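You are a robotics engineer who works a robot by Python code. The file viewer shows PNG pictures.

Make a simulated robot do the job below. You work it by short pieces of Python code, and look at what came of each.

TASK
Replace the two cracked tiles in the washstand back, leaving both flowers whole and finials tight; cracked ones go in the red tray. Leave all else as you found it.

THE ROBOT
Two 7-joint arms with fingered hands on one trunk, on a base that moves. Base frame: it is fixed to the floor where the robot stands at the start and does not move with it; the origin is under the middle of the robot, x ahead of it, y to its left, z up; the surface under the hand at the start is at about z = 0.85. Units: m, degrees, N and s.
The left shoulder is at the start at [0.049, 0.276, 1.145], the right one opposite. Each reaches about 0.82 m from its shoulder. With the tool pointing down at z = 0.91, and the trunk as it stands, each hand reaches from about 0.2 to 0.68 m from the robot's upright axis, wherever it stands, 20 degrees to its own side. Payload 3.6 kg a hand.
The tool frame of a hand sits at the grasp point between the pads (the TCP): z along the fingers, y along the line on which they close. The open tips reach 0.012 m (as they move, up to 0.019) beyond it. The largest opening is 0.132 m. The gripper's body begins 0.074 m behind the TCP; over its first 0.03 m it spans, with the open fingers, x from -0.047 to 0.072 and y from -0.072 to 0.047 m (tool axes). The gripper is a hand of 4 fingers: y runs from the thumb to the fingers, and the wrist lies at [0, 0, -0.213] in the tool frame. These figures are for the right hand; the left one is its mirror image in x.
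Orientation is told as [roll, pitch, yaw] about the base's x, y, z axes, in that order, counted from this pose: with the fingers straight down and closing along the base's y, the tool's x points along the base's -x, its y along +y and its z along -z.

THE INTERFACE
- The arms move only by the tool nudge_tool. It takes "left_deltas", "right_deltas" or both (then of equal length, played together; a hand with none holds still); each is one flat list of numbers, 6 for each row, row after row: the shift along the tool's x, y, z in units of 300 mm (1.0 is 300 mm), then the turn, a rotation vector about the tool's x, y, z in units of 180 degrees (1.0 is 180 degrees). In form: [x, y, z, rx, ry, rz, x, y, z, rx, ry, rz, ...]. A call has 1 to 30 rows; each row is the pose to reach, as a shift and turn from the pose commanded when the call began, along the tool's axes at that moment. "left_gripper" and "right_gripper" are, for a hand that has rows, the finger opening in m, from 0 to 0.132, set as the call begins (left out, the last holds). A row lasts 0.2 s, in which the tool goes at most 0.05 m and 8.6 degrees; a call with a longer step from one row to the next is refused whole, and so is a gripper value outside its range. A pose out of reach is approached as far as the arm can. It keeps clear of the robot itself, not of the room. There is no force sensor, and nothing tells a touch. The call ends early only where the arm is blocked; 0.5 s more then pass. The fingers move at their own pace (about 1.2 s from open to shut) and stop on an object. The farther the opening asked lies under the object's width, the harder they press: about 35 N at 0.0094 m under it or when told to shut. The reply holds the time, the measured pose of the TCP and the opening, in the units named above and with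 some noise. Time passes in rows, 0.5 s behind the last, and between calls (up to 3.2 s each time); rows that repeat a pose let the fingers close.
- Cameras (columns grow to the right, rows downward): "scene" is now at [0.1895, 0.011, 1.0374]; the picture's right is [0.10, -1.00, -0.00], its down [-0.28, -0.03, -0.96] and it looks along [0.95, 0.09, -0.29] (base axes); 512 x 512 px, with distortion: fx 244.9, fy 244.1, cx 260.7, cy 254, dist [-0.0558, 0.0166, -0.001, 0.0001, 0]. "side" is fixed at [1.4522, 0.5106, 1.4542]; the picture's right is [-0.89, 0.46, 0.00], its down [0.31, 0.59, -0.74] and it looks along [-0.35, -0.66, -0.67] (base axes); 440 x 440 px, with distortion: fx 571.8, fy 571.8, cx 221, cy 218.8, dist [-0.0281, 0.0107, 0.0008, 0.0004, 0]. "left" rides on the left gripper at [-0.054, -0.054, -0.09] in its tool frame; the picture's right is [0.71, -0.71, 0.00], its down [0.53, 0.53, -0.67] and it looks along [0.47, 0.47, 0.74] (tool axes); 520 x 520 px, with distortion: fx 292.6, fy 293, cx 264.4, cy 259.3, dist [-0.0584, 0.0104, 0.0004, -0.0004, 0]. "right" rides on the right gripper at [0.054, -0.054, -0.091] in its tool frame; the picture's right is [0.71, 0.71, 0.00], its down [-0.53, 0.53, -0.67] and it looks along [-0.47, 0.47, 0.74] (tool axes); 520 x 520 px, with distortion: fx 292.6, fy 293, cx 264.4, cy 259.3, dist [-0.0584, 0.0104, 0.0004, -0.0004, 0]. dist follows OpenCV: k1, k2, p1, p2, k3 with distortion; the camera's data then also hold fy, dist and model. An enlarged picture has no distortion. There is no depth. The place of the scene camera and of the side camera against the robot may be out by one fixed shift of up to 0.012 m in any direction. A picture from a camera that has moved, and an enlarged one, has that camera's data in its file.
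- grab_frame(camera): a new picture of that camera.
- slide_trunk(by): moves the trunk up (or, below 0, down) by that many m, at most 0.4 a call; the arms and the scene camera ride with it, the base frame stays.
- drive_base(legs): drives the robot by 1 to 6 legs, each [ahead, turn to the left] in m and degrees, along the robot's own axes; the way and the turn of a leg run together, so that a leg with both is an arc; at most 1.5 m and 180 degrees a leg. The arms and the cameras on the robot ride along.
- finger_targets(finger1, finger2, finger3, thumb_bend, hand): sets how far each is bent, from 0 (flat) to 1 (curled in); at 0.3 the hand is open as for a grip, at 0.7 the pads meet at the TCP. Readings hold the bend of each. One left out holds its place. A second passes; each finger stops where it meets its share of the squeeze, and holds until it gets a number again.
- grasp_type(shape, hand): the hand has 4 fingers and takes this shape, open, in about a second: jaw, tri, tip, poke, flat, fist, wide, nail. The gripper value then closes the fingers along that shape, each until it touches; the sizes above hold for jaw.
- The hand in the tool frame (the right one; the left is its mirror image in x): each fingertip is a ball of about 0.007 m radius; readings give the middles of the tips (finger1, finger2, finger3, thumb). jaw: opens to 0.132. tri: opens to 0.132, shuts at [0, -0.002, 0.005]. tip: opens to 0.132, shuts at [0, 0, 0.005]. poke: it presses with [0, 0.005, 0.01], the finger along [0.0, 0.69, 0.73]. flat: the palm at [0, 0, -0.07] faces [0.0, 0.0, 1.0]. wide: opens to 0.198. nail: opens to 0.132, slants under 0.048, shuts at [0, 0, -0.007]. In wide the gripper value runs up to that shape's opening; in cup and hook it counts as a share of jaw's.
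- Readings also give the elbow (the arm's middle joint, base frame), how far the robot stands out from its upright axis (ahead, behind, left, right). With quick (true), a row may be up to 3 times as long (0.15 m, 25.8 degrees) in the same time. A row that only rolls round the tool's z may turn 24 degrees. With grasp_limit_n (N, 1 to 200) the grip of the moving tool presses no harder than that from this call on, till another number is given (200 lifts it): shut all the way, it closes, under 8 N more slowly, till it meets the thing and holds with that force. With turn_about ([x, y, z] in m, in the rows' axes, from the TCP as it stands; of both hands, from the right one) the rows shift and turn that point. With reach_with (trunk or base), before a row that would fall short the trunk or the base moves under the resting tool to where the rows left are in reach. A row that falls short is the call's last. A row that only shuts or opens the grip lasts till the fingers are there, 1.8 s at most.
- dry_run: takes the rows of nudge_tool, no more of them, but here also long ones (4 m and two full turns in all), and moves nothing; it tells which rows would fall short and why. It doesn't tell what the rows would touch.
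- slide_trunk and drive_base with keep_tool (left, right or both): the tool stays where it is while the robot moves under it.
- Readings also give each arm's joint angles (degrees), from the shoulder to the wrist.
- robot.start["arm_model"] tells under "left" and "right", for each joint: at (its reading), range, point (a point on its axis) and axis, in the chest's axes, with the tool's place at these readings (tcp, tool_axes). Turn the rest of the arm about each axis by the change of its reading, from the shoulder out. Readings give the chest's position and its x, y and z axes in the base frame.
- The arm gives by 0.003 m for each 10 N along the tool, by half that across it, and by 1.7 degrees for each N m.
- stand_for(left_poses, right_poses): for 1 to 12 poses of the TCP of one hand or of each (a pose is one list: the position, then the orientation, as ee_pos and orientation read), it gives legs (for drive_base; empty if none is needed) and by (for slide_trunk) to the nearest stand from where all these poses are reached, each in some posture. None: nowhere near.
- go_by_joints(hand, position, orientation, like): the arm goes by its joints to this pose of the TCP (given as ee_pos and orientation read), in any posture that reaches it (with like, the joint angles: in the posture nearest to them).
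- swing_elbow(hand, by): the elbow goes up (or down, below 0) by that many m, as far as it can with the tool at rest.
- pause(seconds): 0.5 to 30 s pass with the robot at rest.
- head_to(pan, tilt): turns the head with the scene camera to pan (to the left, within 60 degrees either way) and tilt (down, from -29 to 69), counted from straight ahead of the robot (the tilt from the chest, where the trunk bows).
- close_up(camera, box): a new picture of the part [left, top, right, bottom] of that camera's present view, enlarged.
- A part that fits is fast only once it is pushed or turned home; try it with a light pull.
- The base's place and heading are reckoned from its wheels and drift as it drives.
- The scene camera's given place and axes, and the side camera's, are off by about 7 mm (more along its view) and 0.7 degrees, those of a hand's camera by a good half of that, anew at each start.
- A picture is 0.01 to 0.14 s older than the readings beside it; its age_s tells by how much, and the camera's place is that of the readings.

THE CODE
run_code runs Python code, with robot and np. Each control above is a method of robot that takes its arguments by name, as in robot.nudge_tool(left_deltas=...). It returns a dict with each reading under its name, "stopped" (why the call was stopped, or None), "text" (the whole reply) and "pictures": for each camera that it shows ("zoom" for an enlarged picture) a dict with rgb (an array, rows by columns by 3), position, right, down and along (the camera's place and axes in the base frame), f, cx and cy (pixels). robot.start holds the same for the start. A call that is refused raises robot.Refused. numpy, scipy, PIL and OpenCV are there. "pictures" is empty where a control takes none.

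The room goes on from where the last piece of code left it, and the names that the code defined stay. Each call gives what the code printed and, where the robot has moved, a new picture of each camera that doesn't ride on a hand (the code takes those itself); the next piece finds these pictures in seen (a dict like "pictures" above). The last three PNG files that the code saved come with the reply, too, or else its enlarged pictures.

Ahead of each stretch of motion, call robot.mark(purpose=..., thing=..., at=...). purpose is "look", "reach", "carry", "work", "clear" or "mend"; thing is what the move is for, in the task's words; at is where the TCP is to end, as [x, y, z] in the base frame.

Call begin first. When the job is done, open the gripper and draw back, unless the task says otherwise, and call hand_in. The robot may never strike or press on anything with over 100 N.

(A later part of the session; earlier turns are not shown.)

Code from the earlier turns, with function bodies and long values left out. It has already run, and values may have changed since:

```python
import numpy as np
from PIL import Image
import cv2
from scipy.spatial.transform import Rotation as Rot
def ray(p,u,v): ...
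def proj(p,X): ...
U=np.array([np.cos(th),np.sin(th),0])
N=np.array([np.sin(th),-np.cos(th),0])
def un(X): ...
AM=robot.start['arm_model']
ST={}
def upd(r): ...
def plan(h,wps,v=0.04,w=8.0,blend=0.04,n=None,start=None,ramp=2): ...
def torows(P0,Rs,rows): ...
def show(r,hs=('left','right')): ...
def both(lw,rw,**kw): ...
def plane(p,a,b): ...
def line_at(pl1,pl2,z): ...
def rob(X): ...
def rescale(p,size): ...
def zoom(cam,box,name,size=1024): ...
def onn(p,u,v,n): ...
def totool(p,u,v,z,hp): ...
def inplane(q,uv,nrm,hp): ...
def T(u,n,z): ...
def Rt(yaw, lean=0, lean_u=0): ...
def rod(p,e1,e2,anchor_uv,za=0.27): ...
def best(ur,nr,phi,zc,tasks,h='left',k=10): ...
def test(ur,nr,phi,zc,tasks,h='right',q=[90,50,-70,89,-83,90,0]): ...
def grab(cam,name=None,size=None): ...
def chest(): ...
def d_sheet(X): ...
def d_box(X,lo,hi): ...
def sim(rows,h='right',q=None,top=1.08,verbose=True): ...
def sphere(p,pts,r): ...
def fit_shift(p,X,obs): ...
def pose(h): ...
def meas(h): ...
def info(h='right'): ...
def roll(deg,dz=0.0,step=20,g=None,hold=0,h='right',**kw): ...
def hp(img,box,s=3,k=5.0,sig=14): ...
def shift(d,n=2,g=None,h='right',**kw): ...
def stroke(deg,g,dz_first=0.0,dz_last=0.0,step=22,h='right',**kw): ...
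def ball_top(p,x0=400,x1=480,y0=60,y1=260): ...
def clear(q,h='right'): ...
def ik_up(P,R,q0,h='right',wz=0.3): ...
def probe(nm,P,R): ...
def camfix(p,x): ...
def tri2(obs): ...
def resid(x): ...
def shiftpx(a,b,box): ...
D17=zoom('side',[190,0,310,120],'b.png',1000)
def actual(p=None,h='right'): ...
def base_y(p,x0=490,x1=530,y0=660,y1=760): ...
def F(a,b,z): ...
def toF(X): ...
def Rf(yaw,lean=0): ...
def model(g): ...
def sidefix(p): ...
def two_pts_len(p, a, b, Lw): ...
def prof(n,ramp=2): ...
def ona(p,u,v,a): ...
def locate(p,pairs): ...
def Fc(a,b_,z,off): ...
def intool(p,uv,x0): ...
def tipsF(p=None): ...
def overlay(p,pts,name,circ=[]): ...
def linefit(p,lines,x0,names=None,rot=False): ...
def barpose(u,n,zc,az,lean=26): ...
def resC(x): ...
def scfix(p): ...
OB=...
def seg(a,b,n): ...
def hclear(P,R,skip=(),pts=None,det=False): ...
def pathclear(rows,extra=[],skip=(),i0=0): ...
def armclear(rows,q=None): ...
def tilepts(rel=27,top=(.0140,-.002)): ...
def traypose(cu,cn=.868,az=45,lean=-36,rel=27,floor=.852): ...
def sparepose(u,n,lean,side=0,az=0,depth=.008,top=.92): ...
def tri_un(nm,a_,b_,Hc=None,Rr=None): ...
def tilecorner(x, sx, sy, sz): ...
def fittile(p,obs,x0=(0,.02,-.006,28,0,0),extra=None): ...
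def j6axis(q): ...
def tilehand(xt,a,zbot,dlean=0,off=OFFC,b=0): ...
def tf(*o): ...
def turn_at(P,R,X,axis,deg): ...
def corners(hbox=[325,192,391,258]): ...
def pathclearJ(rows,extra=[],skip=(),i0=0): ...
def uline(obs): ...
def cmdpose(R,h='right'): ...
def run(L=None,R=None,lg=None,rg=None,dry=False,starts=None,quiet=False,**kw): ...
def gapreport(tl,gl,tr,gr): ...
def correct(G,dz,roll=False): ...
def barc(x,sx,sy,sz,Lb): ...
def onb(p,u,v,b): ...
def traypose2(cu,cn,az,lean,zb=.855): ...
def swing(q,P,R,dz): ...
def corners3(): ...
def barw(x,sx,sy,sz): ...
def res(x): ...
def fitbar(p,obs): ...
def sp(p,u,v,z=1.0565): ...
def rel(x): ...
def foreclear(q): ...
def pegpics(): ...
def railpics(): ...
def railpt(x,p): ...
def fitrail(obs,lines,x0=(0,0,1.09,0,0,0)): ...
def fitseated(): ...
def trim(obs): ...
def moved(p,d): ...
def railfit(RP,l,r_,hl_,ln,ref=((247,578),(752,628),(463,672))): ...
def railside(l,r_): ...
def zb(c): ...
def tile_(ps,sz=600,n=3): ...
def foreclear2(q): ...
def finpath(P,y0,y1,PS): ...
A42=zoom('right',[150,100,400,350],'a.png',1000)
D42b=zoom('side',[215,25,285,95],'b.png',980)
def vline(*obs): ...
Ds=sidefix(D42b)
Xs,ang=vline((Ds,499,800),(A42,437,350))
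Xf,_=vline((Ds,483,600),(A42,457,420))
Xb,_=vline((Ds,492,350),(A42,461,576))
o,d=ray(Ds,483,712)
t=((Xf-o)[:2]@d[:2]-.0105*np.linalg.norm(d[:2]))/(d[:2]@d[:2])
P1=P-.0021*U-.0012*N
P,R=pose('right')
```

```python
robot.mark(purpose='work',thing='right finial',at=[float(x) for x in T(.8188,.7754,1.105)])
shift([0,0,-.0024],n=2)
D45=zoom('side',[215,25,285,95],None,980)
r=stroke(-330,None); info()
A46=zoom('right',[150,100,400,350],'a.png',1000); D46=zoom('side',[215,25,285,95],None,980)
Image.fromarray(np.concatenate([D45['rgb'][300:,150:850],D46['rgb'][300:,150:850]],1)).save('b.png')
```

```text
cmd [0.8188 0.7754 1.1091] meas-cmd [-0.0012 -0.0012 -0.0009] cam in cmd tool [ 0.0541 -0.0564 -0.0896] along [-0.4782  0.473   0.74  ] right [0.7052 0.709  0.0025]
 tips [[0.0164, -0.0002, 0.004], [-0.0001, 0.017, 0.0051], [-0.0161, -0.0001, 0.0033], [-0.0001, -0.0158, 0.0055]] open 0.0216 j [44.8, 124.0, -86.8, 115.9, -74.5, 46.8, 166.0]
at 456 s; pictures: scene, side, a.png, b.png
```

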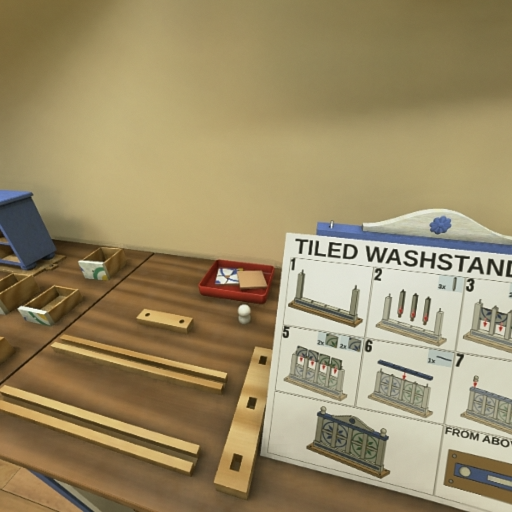

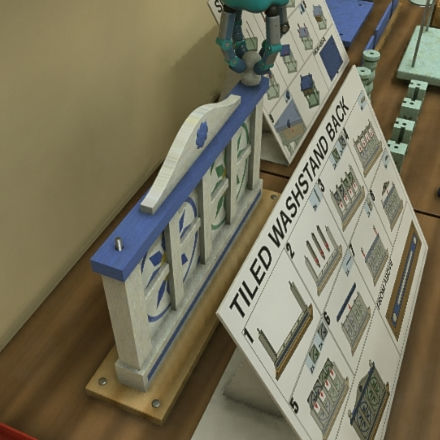

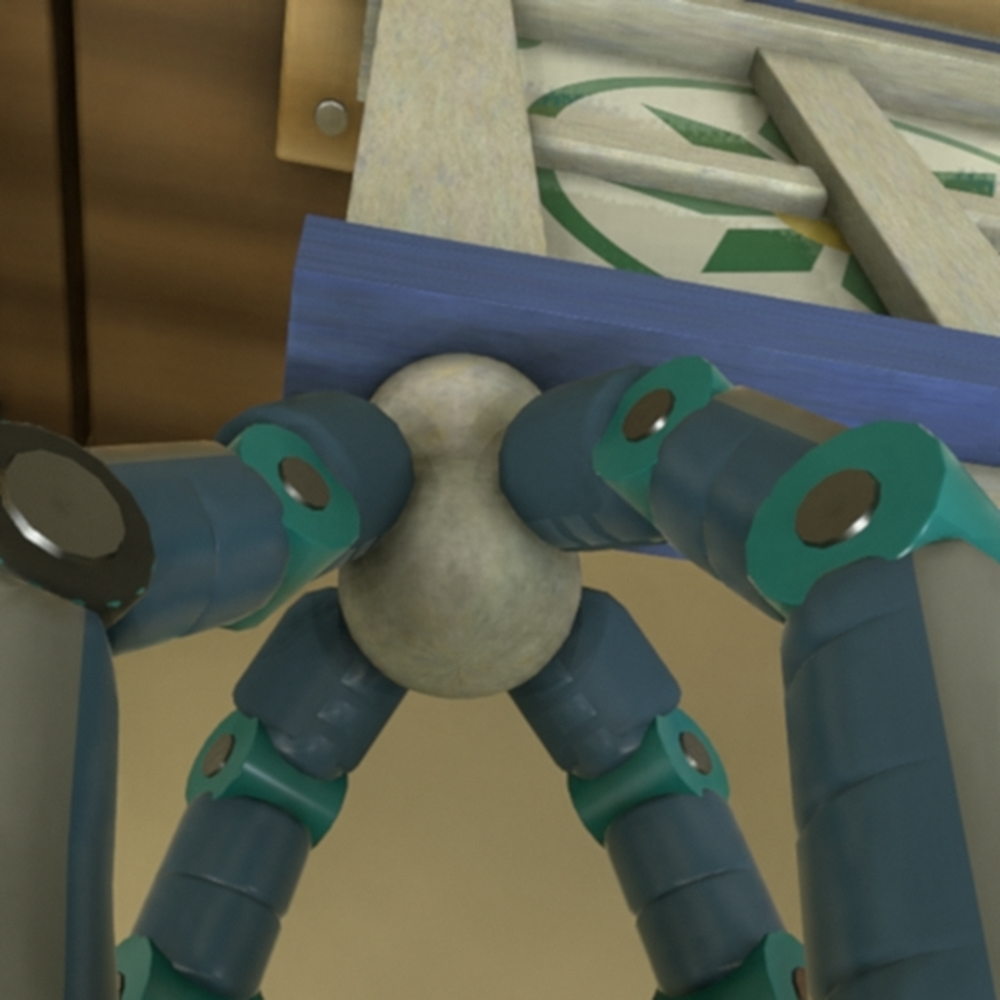

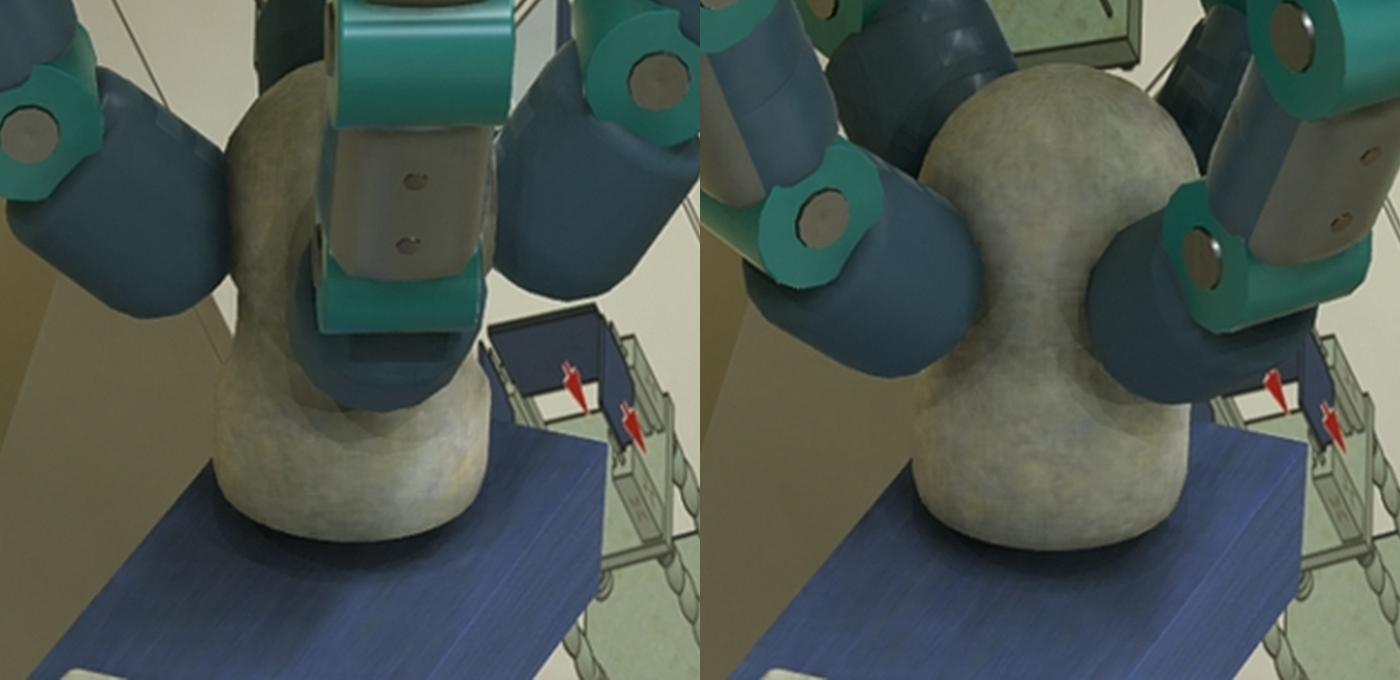

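```python
def basey(p,x0,y0,y1):
    g=cv2.GaussianBlur(p['rgb'][:,:,0].astype(np.float32),(0,0),1.2)[y0:y1,x0-20:x0+20].mean(1); d=np.diff(g); i=int(np.argmin(d))
    w=np.clip(-d[max(i-4,0):i+5],0,None); return y0+.5+float((np.arange(max(i-4,0),max(i-4,0)+len(w))*w).sum()/w.sum())
def Rbase(): 
    p=zoom('side',[215,25,285,95],None,980); return basey(p,498,800,920),p
print('ref',(basey(D17,510,700,760)*120/1000-25)*14,'now',basey(D45,498,800,920),basey(D46,498,800,920))
for k in range(2):
    stroke(330,.042); print('open',Rbase()[0],ST['right_joint angles'])
    stroke(-330,0.0,dz_first=-.0007,grasp_limit_n=20); y,p=Rbase(); print('turned',y,ST['right_joint angles'],ST['right_opening'])
Image.fromarray(p['rgb']).save('b.png'); A47=zoom('right',[150,100,400,350],'a.png',1000)
```

```text
ref 857.4760628127697 now 840.9322119485155 849.61545356537
open 849.5692283788375 [57.6, 124.0, -97.4, 115.8, -77.1, 49.7, -163.3]
turned 858.2423750941384 [45.0, 123.9, -87.0, 115.8, -74.1, 46.7, 165.8] 0.0226
open 858.3733677794897 [58.4, 124.1, -97.9, 115.5, -77.0, 50.3, -163.5]
turned 867.127805366667 [44.6, 123.4, -86.9, 115.5, -74.4, 46.7, 166.4] 0.0213
at 476 s; pictures: scene, side, b.png, a.png
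```

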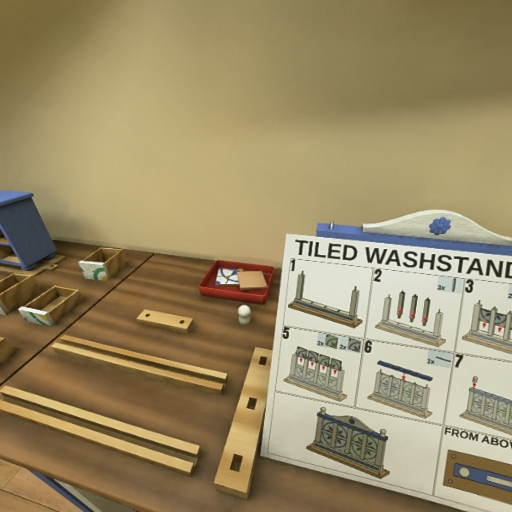

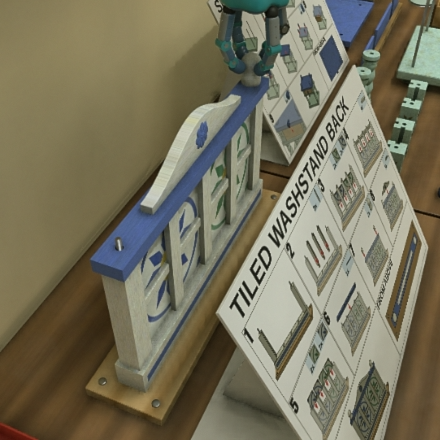

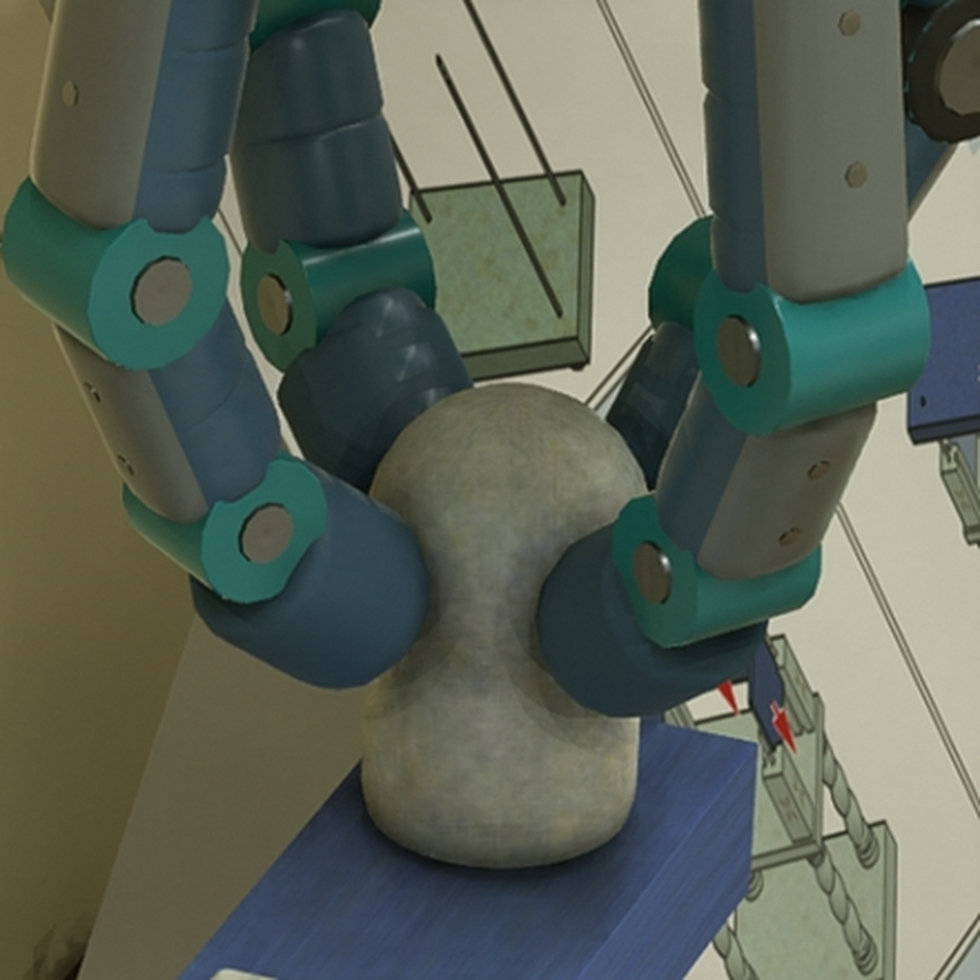

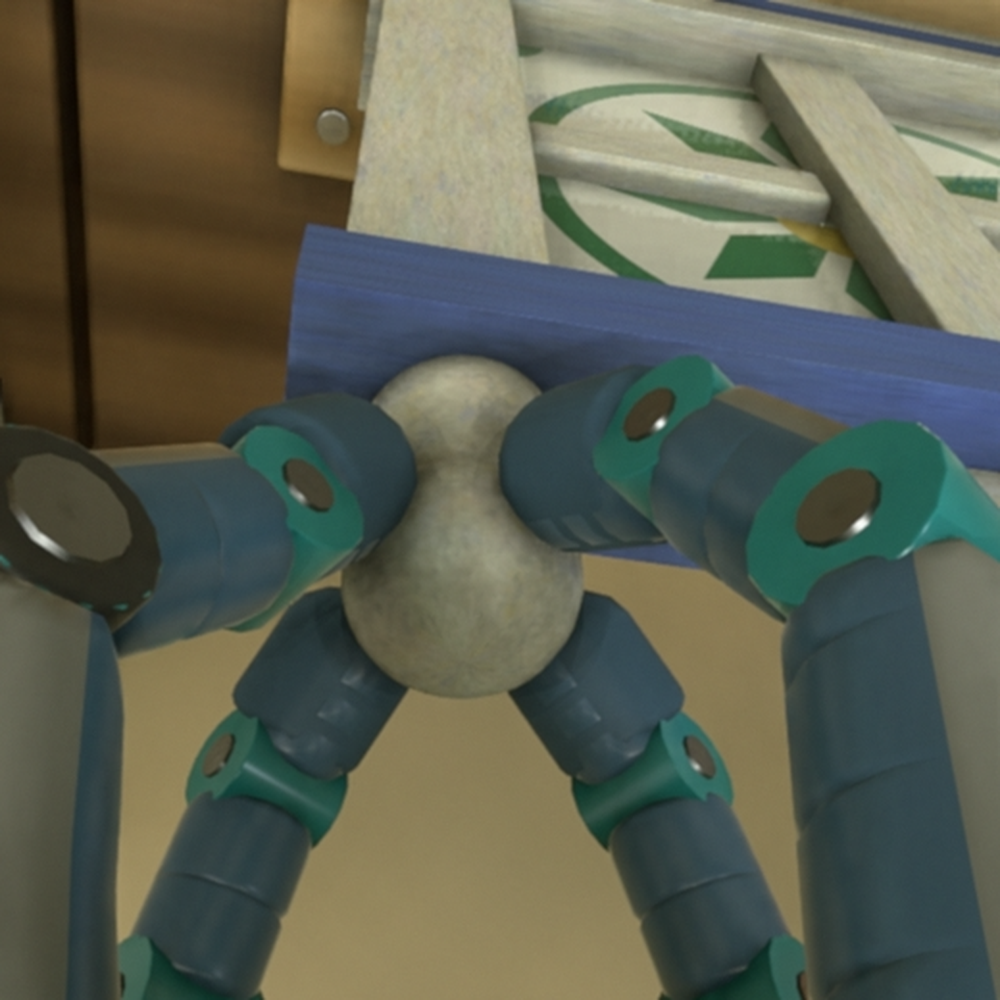

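```python
M=np.array([[14*120/1000,0,(190-215)*14+.34],[0,14*120/1000,-25*14+.34]]); refR=cv2.warpAffine(D17['rgb'],M,(980,980),flags=cv2.INTER_CUBIC)
Image.fromarray(np.concatenate([refR[300:,150:850],p['rgb'][300:,150:850]],1)).save('b.png')
for nm,im in(('ref',refR),('now',p['rgb'])):
    g=im[840:900,478:518,:].astype(float).mean(1); print(nm,np.round(g[::2,0]).astype(int).tolist())
    g=im[365:415,490:530,:].astype(float).mean(1); print(nm,'top',np.round(g[::2,0]).astype(int).tolist())
```

```text
ref [99, 96, 92, 89, 85, 82, 81, 80, 75, 71, 68, 66, 65, 63, 60, 57, 55, 52, 47, 46, 48, 52, 55, 56, 56, 56, 57, 59, 61, 62]
ref top [73, 77, 77, 67, 57, 58, 82, 127, 170, 193, 195, 190, 189, 193, 192, 181, 165, 150, 145, 148, 152, 152, 152, 152, 152]
now [90, 88, 86, 84, 80, 76, 74, 70, 66, 62, 58, 54, 55, 48, 30, 19, 22, 23, 23, 26, 28, 31, 34, 35, 37, 40, 41, 43, 45, 48]
now top [71, 73, 71, 59, 51, 69, 112, 162, 172, 128, 93, 93, 100, 99, 96, 96, 100, 101, 100, 101, 102, 103, 105, 104, 104]
at 476 s; pictures: b.png
```

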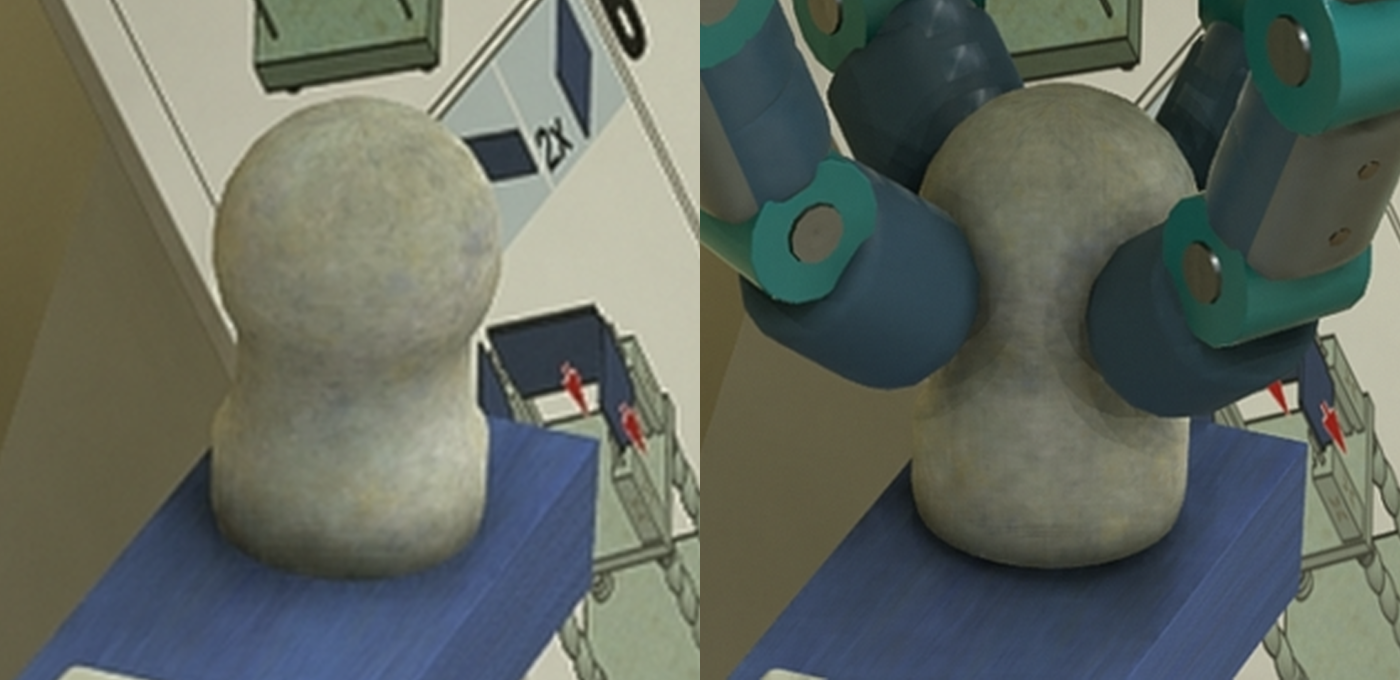

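```python
def topy(p,x0=510,y0=382,y1=410):
    g=cv2.GaussianBlur(p[:,:,0].astype(np.float32),(0,0),1.0)[y0:y1,x0-8:x0+8].mean(1); d=np.diff(g); i=int(np.argmin(d)); lo=max(i-4,0)
    w=np.clip(-d[lo:i+5],0,None); return y0+.5+float((np.arange(lo,lo+len(w))*w).sum()/w.sum())
print('ref top',topy(refR),'now',topy(p['rgb'],y0=378))
stroke(330,.042); stroke(-330,0.0,dz_first=-.0008,grasp_limit_n=20); y,p=Rbase(); print('turned',y,topy(p['rgb']),ST['right_joint angles'])
stroke(330,.042); y,p=Rbase(); print('open',y,topy(p['rgb']))
P,R=pose('right'); run(R=[(P,R)],rg=0.0,quiet=True,grasp_limit_n=200); print(ST['right_opening'])
G0=zoom('right',[225,175,305,285],None,None or 800) if False else zoom('right',[215,175,325,285],None,880)
r=stroke(-110,None,dz_first=-.0006); y,p=Rbase(); print('110',y,topy(p['rgb']),ST['right_joint angles']); info()
G1=zoom('right',[215,175,325,285],None,880)
Image.fromarray(np.concatenate([hp(G0['rgb'],(120,80,680,820),s=1,k=4,sig=25),hp(G1['rgb'],(120,80,680,820),s=1,k=4,sig=25)],1)).save('a.png'); Image.fromarray(p['rgb']).save('b.png')
```

```text
ref top 395.68365790786225 now 382.38448882482686
turned 875.6310261157216 391.16209195179596 [46.3, 123.4, -88.4, 115.6, -75.0, 46.8, 166.6]
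open 855.6638684911518 394.0687069665053
0.0215
110 849.3929957335263 400.52887509329264 [54.9, 123.4, -95.7, 115.4, -76.8, 48.2, -53.2]
 cmd [0.8188 0.7754 1.1063] meas-cmd [-0.0002  0.0005 -0.0038] cam in cmd tool [ 0.0551 -0.0548 -0.0884] along [-0.4685  0.465   0.7511] right [ 0.7037  0.7106 -0.001 ]
 tips [[0.015, -0.0001, 0.0035], [-0.0006, 0.017, 0.0057], [-0.0164, -0.0007, 0.0047], [0.0008, -0.015, 0.0034]] open 0.0216 j [54.9, 123.4, -95.7, 115.4, -76.8, 48.2, -53.2]
at 494 s; pictures: scene, side, a.png, b.png
```

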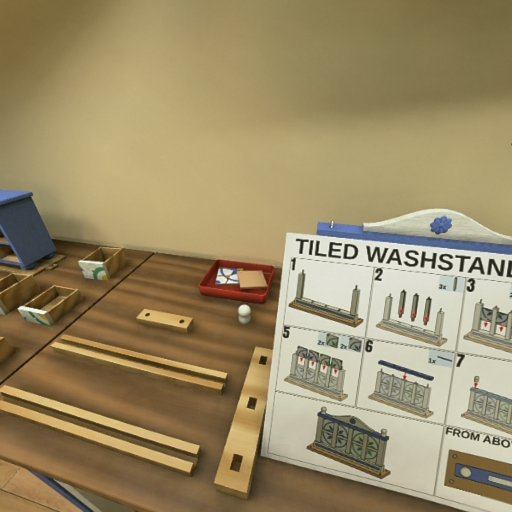

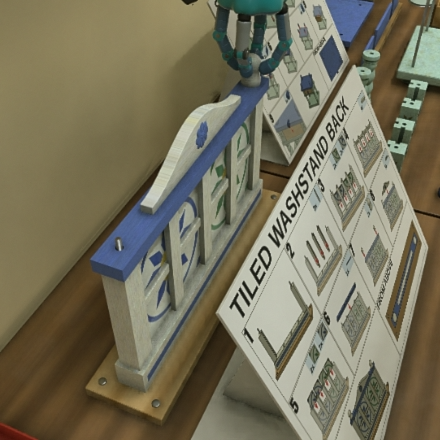

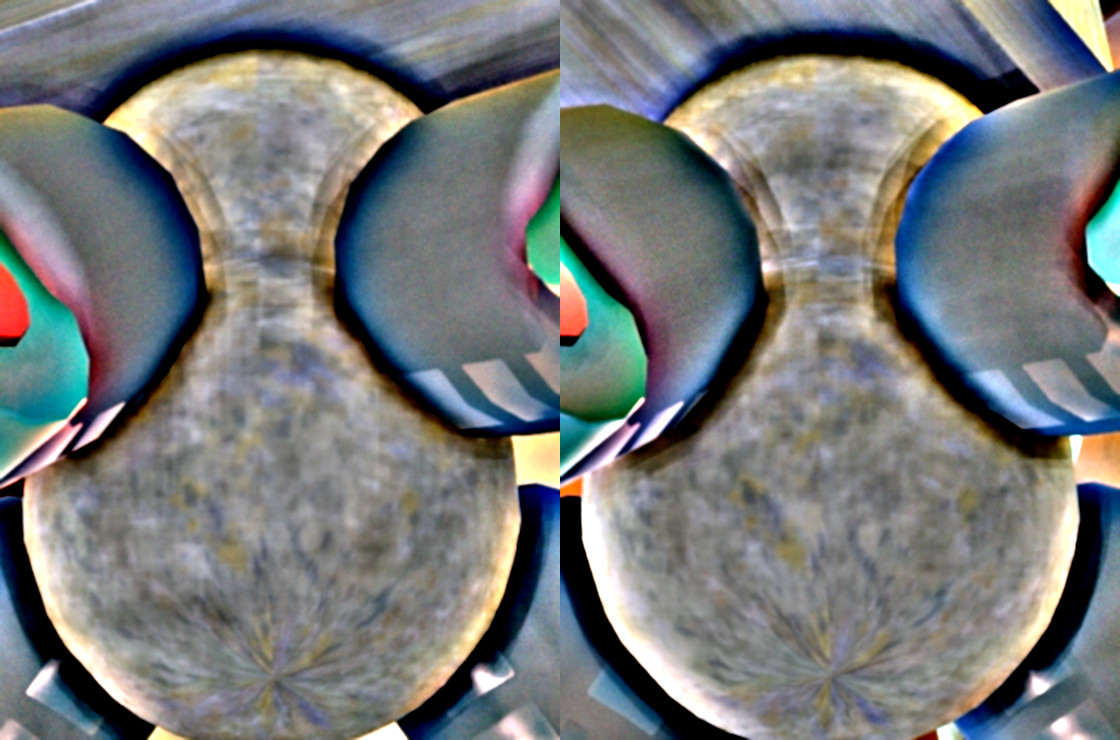

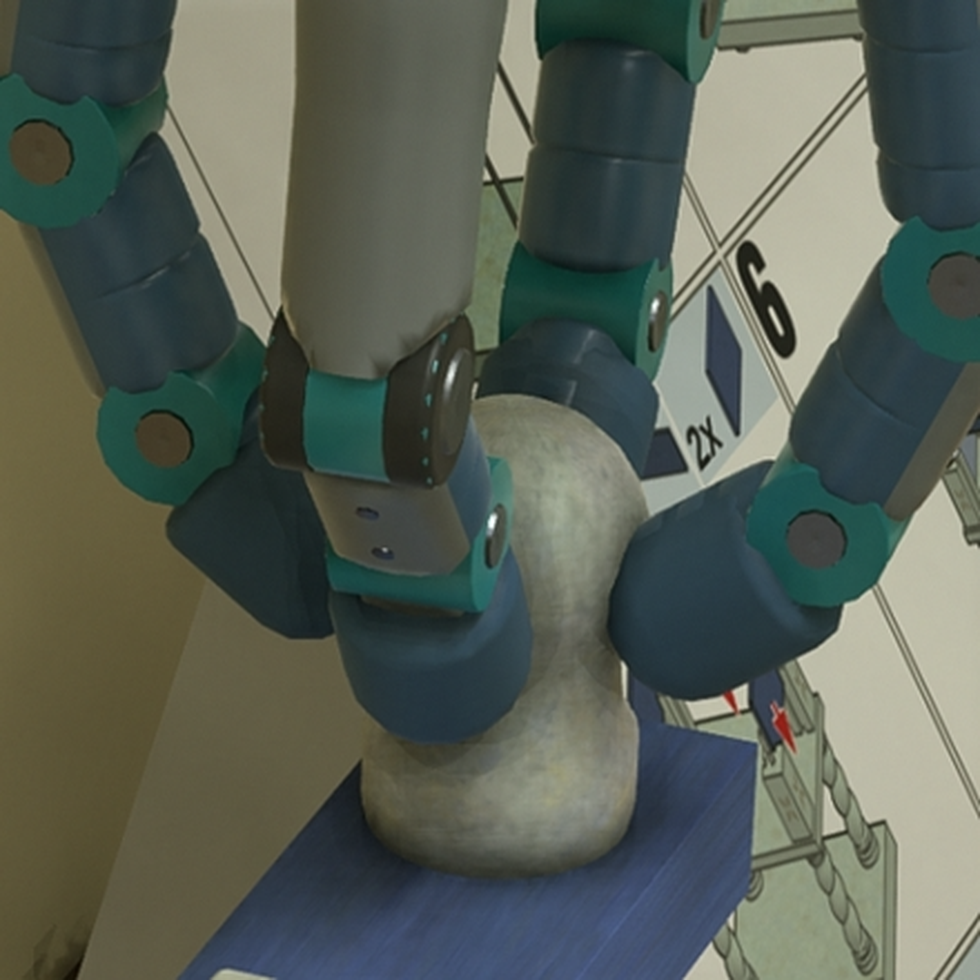

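```python
def unwrap(p,c=(0,0,.0045),r=.013):
    Pa,Ra=actual(p); lon=np.radians(np.arange(-45-50,-45+50,.5)); lat=np.radians(np.arange(28,72,.5))
    LO,LA=np.meshgrid(lon,lat); X=np.stack([r*np.cos(LA)*np.cos(LO),r*np.cos(LA)*np.sin(LO),-r*np.sin(LA)],-1).reshape(-1,3)+np.array(c)
    uv=proj(p,X@Ra.T+Pa).reshape(*LO.shape,2).astype(np.float32)
    im=p['rgb'].astype(np.float32); ch=(im[...,0]+im[...,1])/2/(im[...,2]+1); g=im.mean(2)
    out=[]
    for a in (np.log(ch),np.log(g+1)):
        a=cv2.remap(a.astype(np.float32),uv[...,0],uv[...,1],cv2.INTER_LINEAR); a=cv2.GaussianBlur(a,(0,0),1.5)-cv2.GaussianBlur(a,(0,0),10); out.append(a/a.std())
    return np.stack(out,-1)
def slip(p0,p1):
    a,b=unwrap(p0),unwrap(p1); best=[]
    for s_ in range(-130,131):
        for dy in (-4,-2,0,2,4):
            A_=a[6:-6,max(0,-s_):a.shape[1]-max(0,s_)]; B_=b[6+dy:b.shape[0]-6+dy,max(0,s_):b.shape[1]-max(0,-s_)]
            best.append(((A_*B_).mean()/A_.std()/B_.std(),s_*.5))
    c,s_=max(best); return s_,round(float(c),2)
def grain(): return zoom('right',[215,175,325,285],None,880)
print('check',slip(G0,G1))
Gs=[G1]
for k in range(4):
    r=stroke(-45,None,step=15); Gs.append(grain()); s_=slip(Gs[-2],Gs[-1]); print(k,s_,ST['right_joint angles'][6],r['stopped'],np.degrees(Rot.from_matrix(meas('right')[1].T@pose('right')[1]).as_rotvec()).round(1))
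    if abs(s_[0])>8 or s_[1]<.35: break
y,p=Rbase()
Image.fromarray(np.concatenate([hp(g['rgb'],(120,80,680,820),s=1,k=4,sig=25) for g in Gs[-2:]],1)).save('a.png'); Image.fromarray(np.concatenate([refR[300:,150:850],p['rgb'][300:,150:850]],1)).save('b.png')
```

```text
check (-0.5, 0.83)
0 (0.0, 0.88) -7.7 None [-0.3 -0.5 -0.3]
1 (-3.0, 0.86) 36.7 None [-0.5 -0.3  0.1]
2 (-53.0, 0.16) 80.2 None [-0.3  0.   1.1]
at 498 s; pictures: scene, side, a.png, b.png
```

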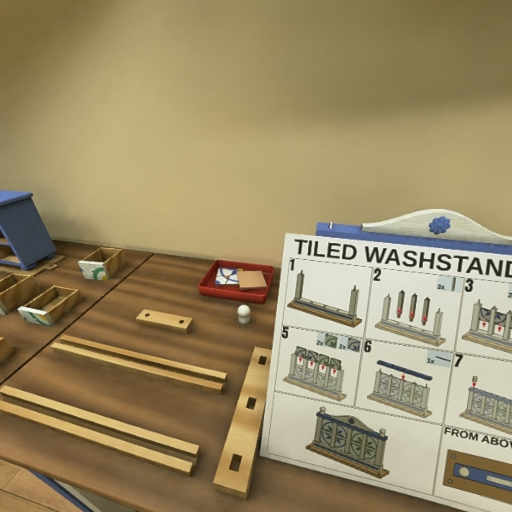

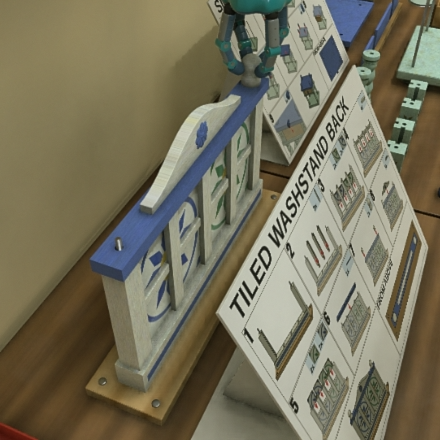

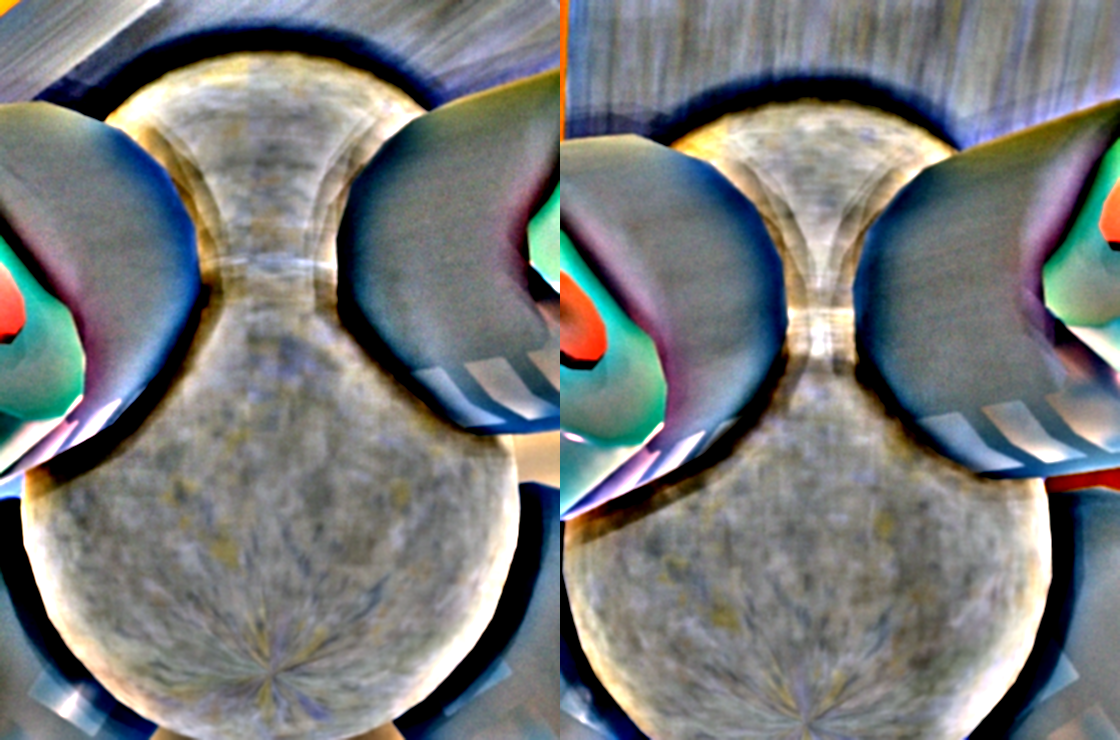

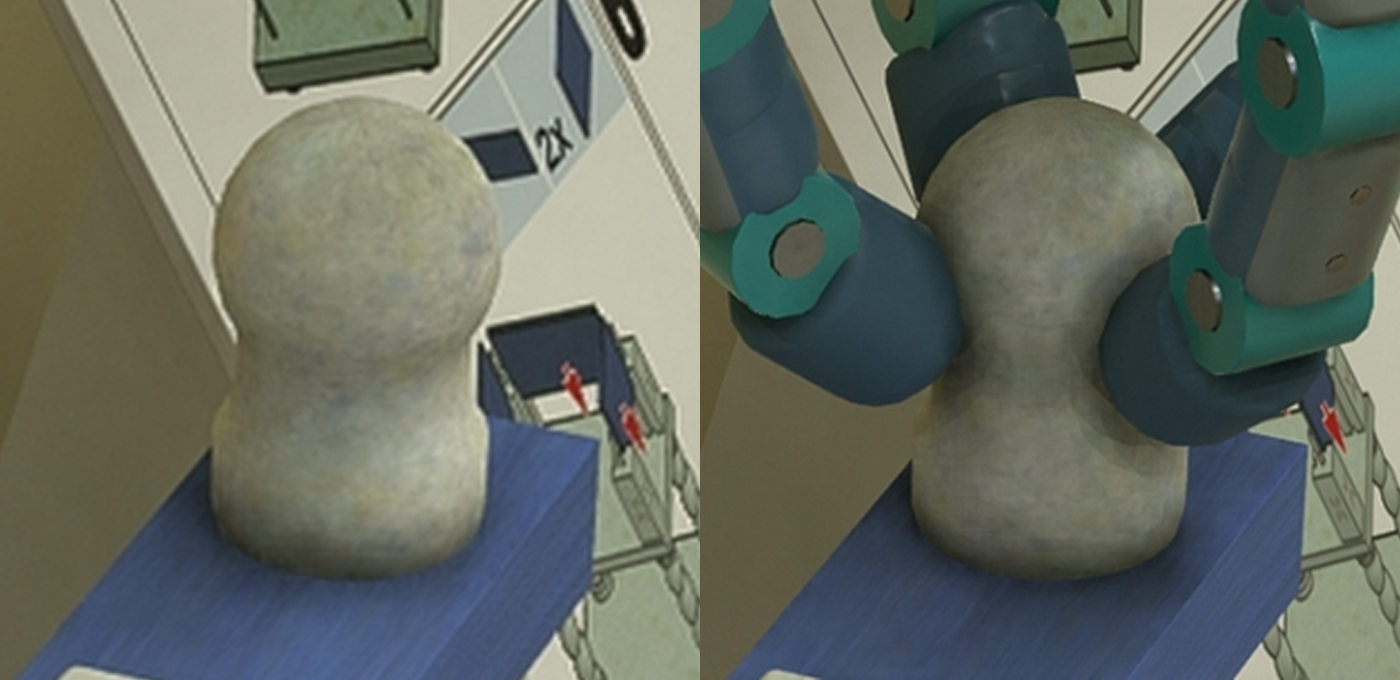

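```python
S0=zoom('side',[235,45,270,92],None,800); G2=Gs[-1]
r=stroke(-30,None,step=12); print(r['stopped'],ST['right_joint angles'][6],ST['right_opening'],np.degrees(Rot.from_matrix(meas('right')[1].T@pose('right')[1]).as_rotvec()).round(1))
S1b=zoom('side',[235,45,270,92],None,800); G3=grain(); print(S0['rgb'].shape)
h_,w_=S0['rgb'].shape[:2]
Image.fromarray(np.concatenate([hp(g['rgb'],(0,0,w_,h_),s=1,k=4,sig=25) for g in (S0,S1b)],1)).save('b.png')
Image.fromarray(np.concatenate([hp(g['rgb'],(100,120,680,880),s=1,k=4,sig=25) for g in (G2,G3)],1)).save('a.png')
```

```text
None 111.3 0.021 [-0.  -0.3  0.5]
(800, 800, 3)
at 500 s; pictures: scene, side, b.png, a.png
```

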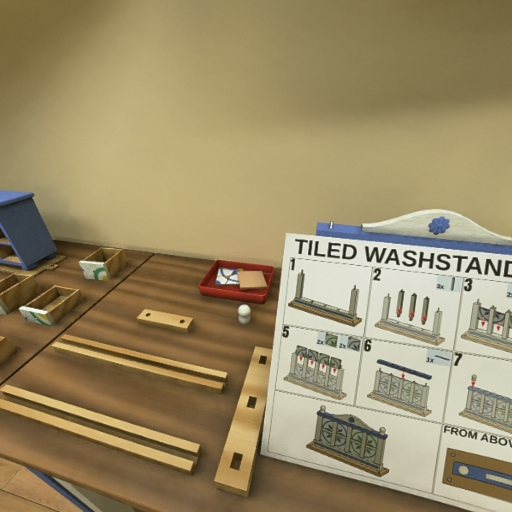

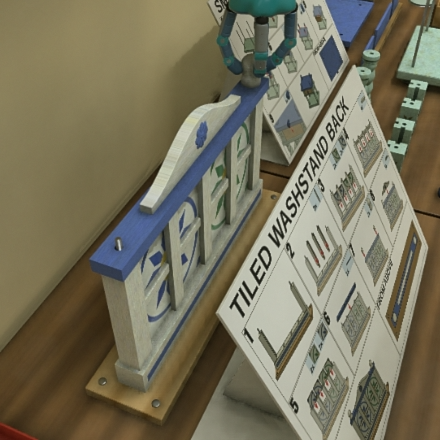

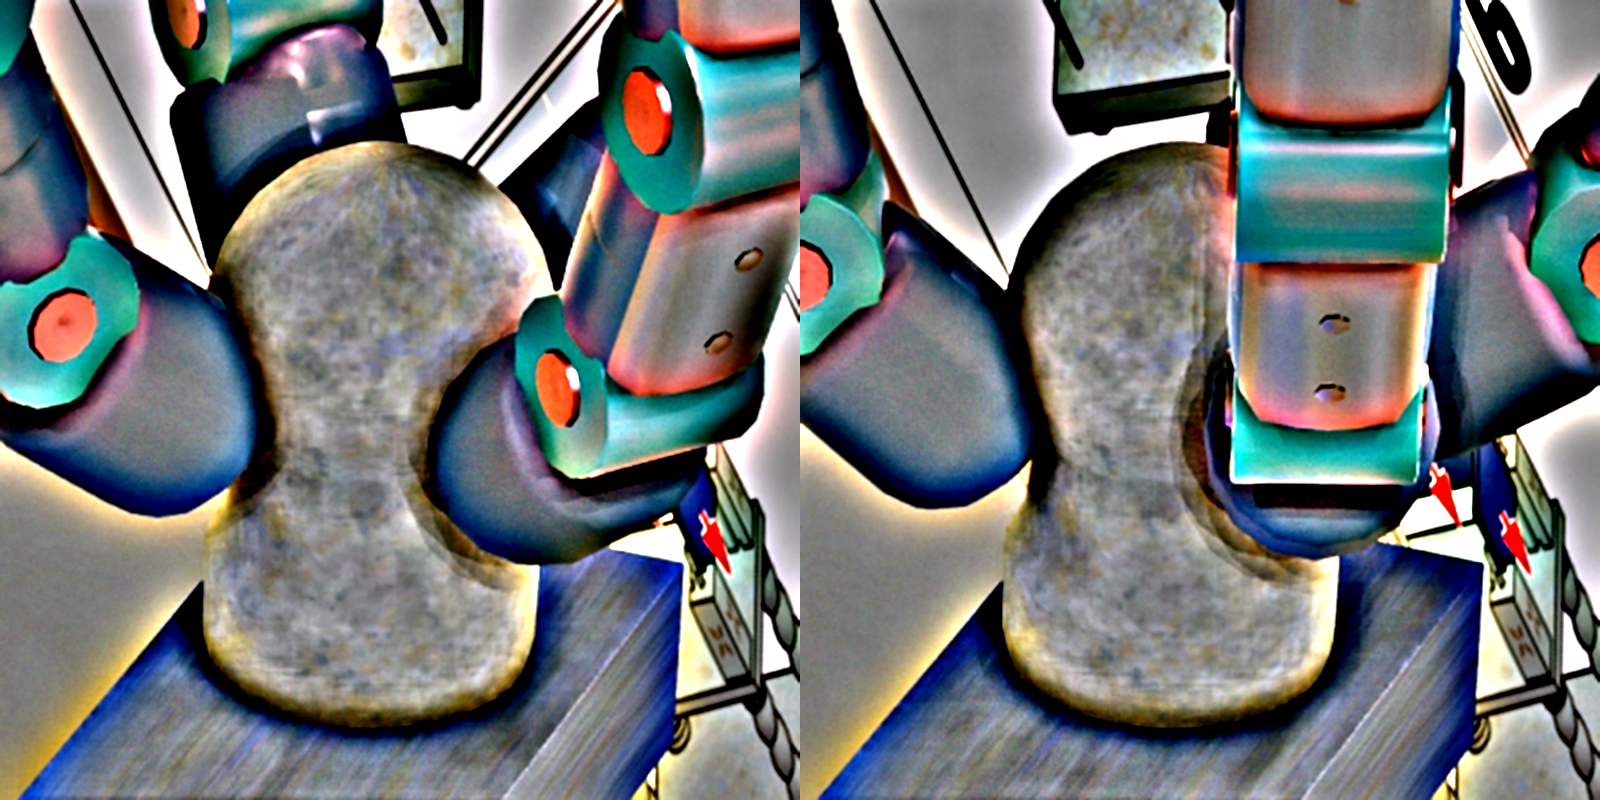

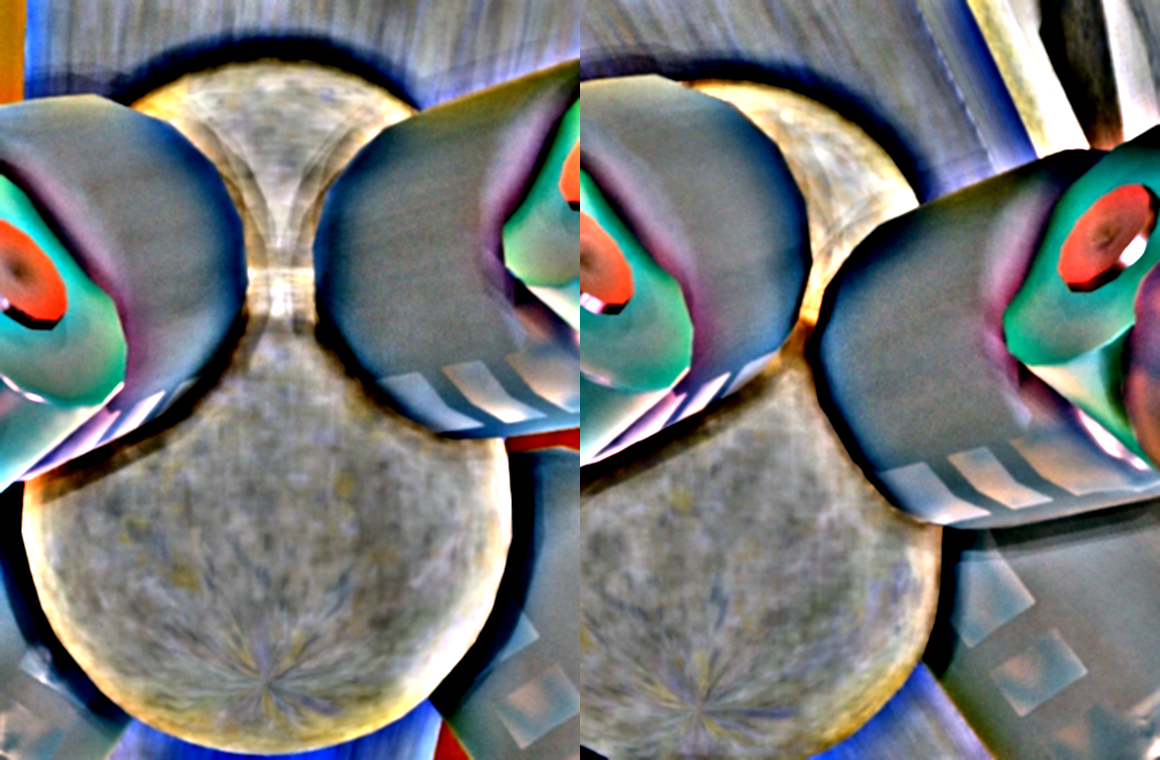

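```python
import inspect
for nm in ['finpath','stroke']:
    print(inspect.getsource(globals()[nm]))
print(ST['right_joint angles'], un(pose('right')[0]), un(meas('right')[0]), ST['right_opening'], ST['right_fingertips'])
print(OB)
print(AM['right']['range'])
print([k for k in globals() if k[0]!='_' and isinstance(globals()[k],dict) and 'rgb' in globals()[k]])
```

```text
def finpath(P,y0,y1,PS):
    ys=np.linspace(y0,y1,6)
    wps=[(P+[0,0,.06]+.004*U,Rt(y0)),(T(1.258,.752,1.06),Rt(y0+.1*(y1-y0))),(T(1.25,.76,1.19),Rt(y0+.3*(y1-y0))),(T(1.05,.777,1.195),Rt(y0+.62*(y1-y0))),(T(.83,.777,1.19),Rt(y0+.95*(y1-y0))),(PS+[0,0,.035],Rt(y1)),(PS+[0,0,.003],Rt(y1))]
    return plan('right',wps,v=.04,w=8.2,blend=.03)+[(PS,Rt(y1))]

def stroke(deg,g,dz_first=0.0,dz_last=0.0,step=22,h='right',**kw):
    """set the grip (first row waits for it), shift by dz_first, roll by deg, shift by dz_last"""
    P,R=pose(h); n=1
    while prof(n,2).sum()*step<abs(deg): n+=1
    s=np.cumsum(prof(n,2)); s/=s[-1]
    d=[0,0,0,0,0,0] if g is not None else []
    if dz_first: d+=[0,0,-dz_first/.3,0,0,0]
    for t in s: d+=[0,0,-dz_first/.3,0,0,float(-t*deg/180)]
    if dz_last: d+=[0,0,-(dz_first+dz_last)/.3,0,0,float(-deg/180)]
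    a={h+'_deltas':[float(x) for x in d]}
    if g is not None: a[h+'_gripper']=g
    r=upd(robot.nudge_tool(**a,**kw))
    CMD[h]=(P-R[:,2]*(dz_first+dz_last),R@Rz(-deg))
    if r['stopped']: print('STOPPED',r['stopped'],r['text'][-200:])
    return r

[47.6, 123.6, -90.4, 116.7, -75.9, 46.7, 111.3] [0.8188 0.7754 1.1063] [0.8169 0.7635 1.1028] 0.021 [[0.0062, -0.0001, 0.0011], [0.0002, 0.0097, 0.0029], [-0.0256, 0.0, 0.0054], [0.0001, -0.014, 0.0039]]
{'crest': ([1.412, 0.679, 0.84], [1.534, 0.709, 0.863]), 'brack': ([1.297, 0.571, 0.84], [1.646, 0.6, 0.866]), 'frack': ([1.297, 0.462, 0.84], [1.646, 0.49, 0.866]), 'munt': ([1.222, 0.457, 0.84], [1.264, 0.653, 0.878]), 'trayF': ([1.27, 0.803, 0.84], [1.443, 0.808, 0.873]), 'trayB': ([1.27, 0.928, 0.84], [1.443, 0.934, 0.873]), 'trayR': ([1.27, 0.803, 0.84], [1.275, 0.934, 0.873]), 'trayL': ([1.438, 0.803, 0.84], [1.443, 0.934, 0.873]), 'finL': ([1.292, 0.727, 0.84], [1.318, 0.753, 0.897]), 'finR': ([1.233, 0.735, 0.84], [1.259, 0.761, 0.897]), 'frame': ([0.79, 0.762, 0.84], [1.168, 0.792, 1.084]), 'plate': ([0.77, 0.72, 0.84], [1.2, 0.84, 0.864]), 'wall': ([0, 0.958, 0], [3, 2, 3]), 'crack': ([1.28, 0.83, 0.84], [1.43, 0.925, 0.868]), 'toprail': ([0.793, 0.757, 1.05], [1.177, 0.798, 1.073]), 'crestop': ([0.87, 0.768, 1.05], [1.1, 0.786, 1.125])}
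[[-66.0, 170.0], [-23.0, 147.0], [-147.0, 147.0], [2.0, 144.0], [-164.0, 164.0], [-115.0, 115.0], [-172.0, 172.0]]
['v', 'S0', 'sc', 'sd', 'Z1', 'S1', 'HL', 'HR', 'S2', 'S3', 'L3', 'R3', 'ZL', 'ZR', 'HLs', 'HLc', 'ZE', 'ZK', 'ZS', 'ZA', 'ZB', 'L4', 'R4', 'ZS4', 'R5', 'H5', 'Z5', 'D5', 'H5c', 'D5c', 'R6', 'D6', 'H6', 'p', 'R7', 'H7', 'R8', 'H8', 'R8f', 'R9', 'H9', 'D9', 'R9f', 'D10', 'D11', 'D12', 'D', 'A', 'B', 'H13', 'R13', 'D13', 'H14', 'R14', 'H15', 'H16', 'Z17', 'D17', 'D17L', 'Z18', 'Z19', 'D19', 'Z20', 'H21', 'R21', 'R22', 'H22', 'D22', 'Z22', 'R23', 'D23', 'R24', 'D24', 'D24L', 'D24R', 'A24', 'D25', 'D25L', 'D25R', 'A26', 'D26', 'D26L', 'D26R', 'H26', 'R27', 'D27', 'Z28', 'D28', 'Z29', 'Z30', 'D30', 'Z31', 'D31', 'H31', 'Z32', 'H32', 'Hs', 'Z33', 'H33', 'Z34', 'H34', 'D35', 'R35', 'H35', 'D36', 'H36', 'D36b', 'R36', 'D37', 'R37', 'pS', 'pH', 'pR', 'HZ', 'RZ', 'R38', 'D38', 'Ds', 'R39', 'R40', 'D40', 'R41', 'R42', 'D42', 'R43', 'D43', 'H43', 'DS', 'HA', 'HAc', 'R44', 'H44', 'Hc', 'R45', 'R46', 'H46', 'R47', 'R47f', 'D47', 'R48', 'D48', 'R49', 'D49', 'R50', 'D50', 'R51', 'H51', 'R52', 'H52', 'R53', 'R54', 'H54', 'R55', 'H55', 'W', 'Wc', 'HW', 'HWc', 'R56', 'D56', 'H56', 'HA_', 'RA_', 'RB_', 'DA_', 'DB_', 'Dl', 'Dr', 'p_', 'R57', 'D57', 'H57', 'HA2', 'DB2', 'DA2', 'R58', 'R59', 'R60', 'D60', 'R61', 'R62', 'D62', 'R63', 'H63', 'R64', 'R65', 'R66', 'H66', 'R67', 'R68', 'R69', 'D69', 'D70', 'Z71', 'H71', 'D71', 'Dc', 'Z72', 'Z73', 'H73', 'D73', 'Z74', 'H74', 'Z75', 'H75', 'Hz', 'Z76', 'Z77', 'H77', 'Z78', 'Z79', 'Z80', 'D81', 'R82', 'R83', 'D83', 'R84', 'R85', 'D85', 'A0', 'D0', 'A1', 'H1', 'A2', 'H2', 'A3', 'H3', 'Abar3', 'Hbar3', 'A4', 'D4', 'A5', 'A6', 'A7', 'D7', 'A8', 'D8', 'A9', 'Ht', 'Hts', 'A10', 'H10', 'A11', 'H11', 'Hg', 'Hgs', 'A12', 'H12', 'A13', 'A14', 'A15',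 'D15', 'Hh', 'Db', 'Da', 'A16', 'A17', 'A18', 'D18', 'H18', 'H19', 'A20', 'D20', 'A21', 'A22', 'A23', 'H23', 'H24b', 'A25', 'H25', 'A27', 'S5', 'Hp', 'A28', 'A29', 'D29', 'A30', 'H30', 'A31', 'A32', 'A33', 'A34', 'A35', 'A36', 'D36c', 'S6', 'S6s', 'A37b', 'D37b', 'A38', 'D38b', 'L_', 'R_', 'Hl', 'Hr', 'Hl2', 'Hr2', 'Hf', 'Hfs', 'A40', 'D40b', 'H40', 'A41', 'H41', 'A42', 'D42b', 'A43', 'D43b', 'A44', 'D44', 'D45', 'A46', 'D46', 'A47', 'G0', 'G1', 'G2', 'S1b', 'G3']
at 500 s; pictures: none, as the robot has not moved
```

```python
a=grab('side','a_side.png',1000); b=grab('scene','a_scene.png',1000); c=grab('right','a_right.png',900)
```

```text
at 500 s; pictures: a_side.png, a_scene.png, a_right.png
```

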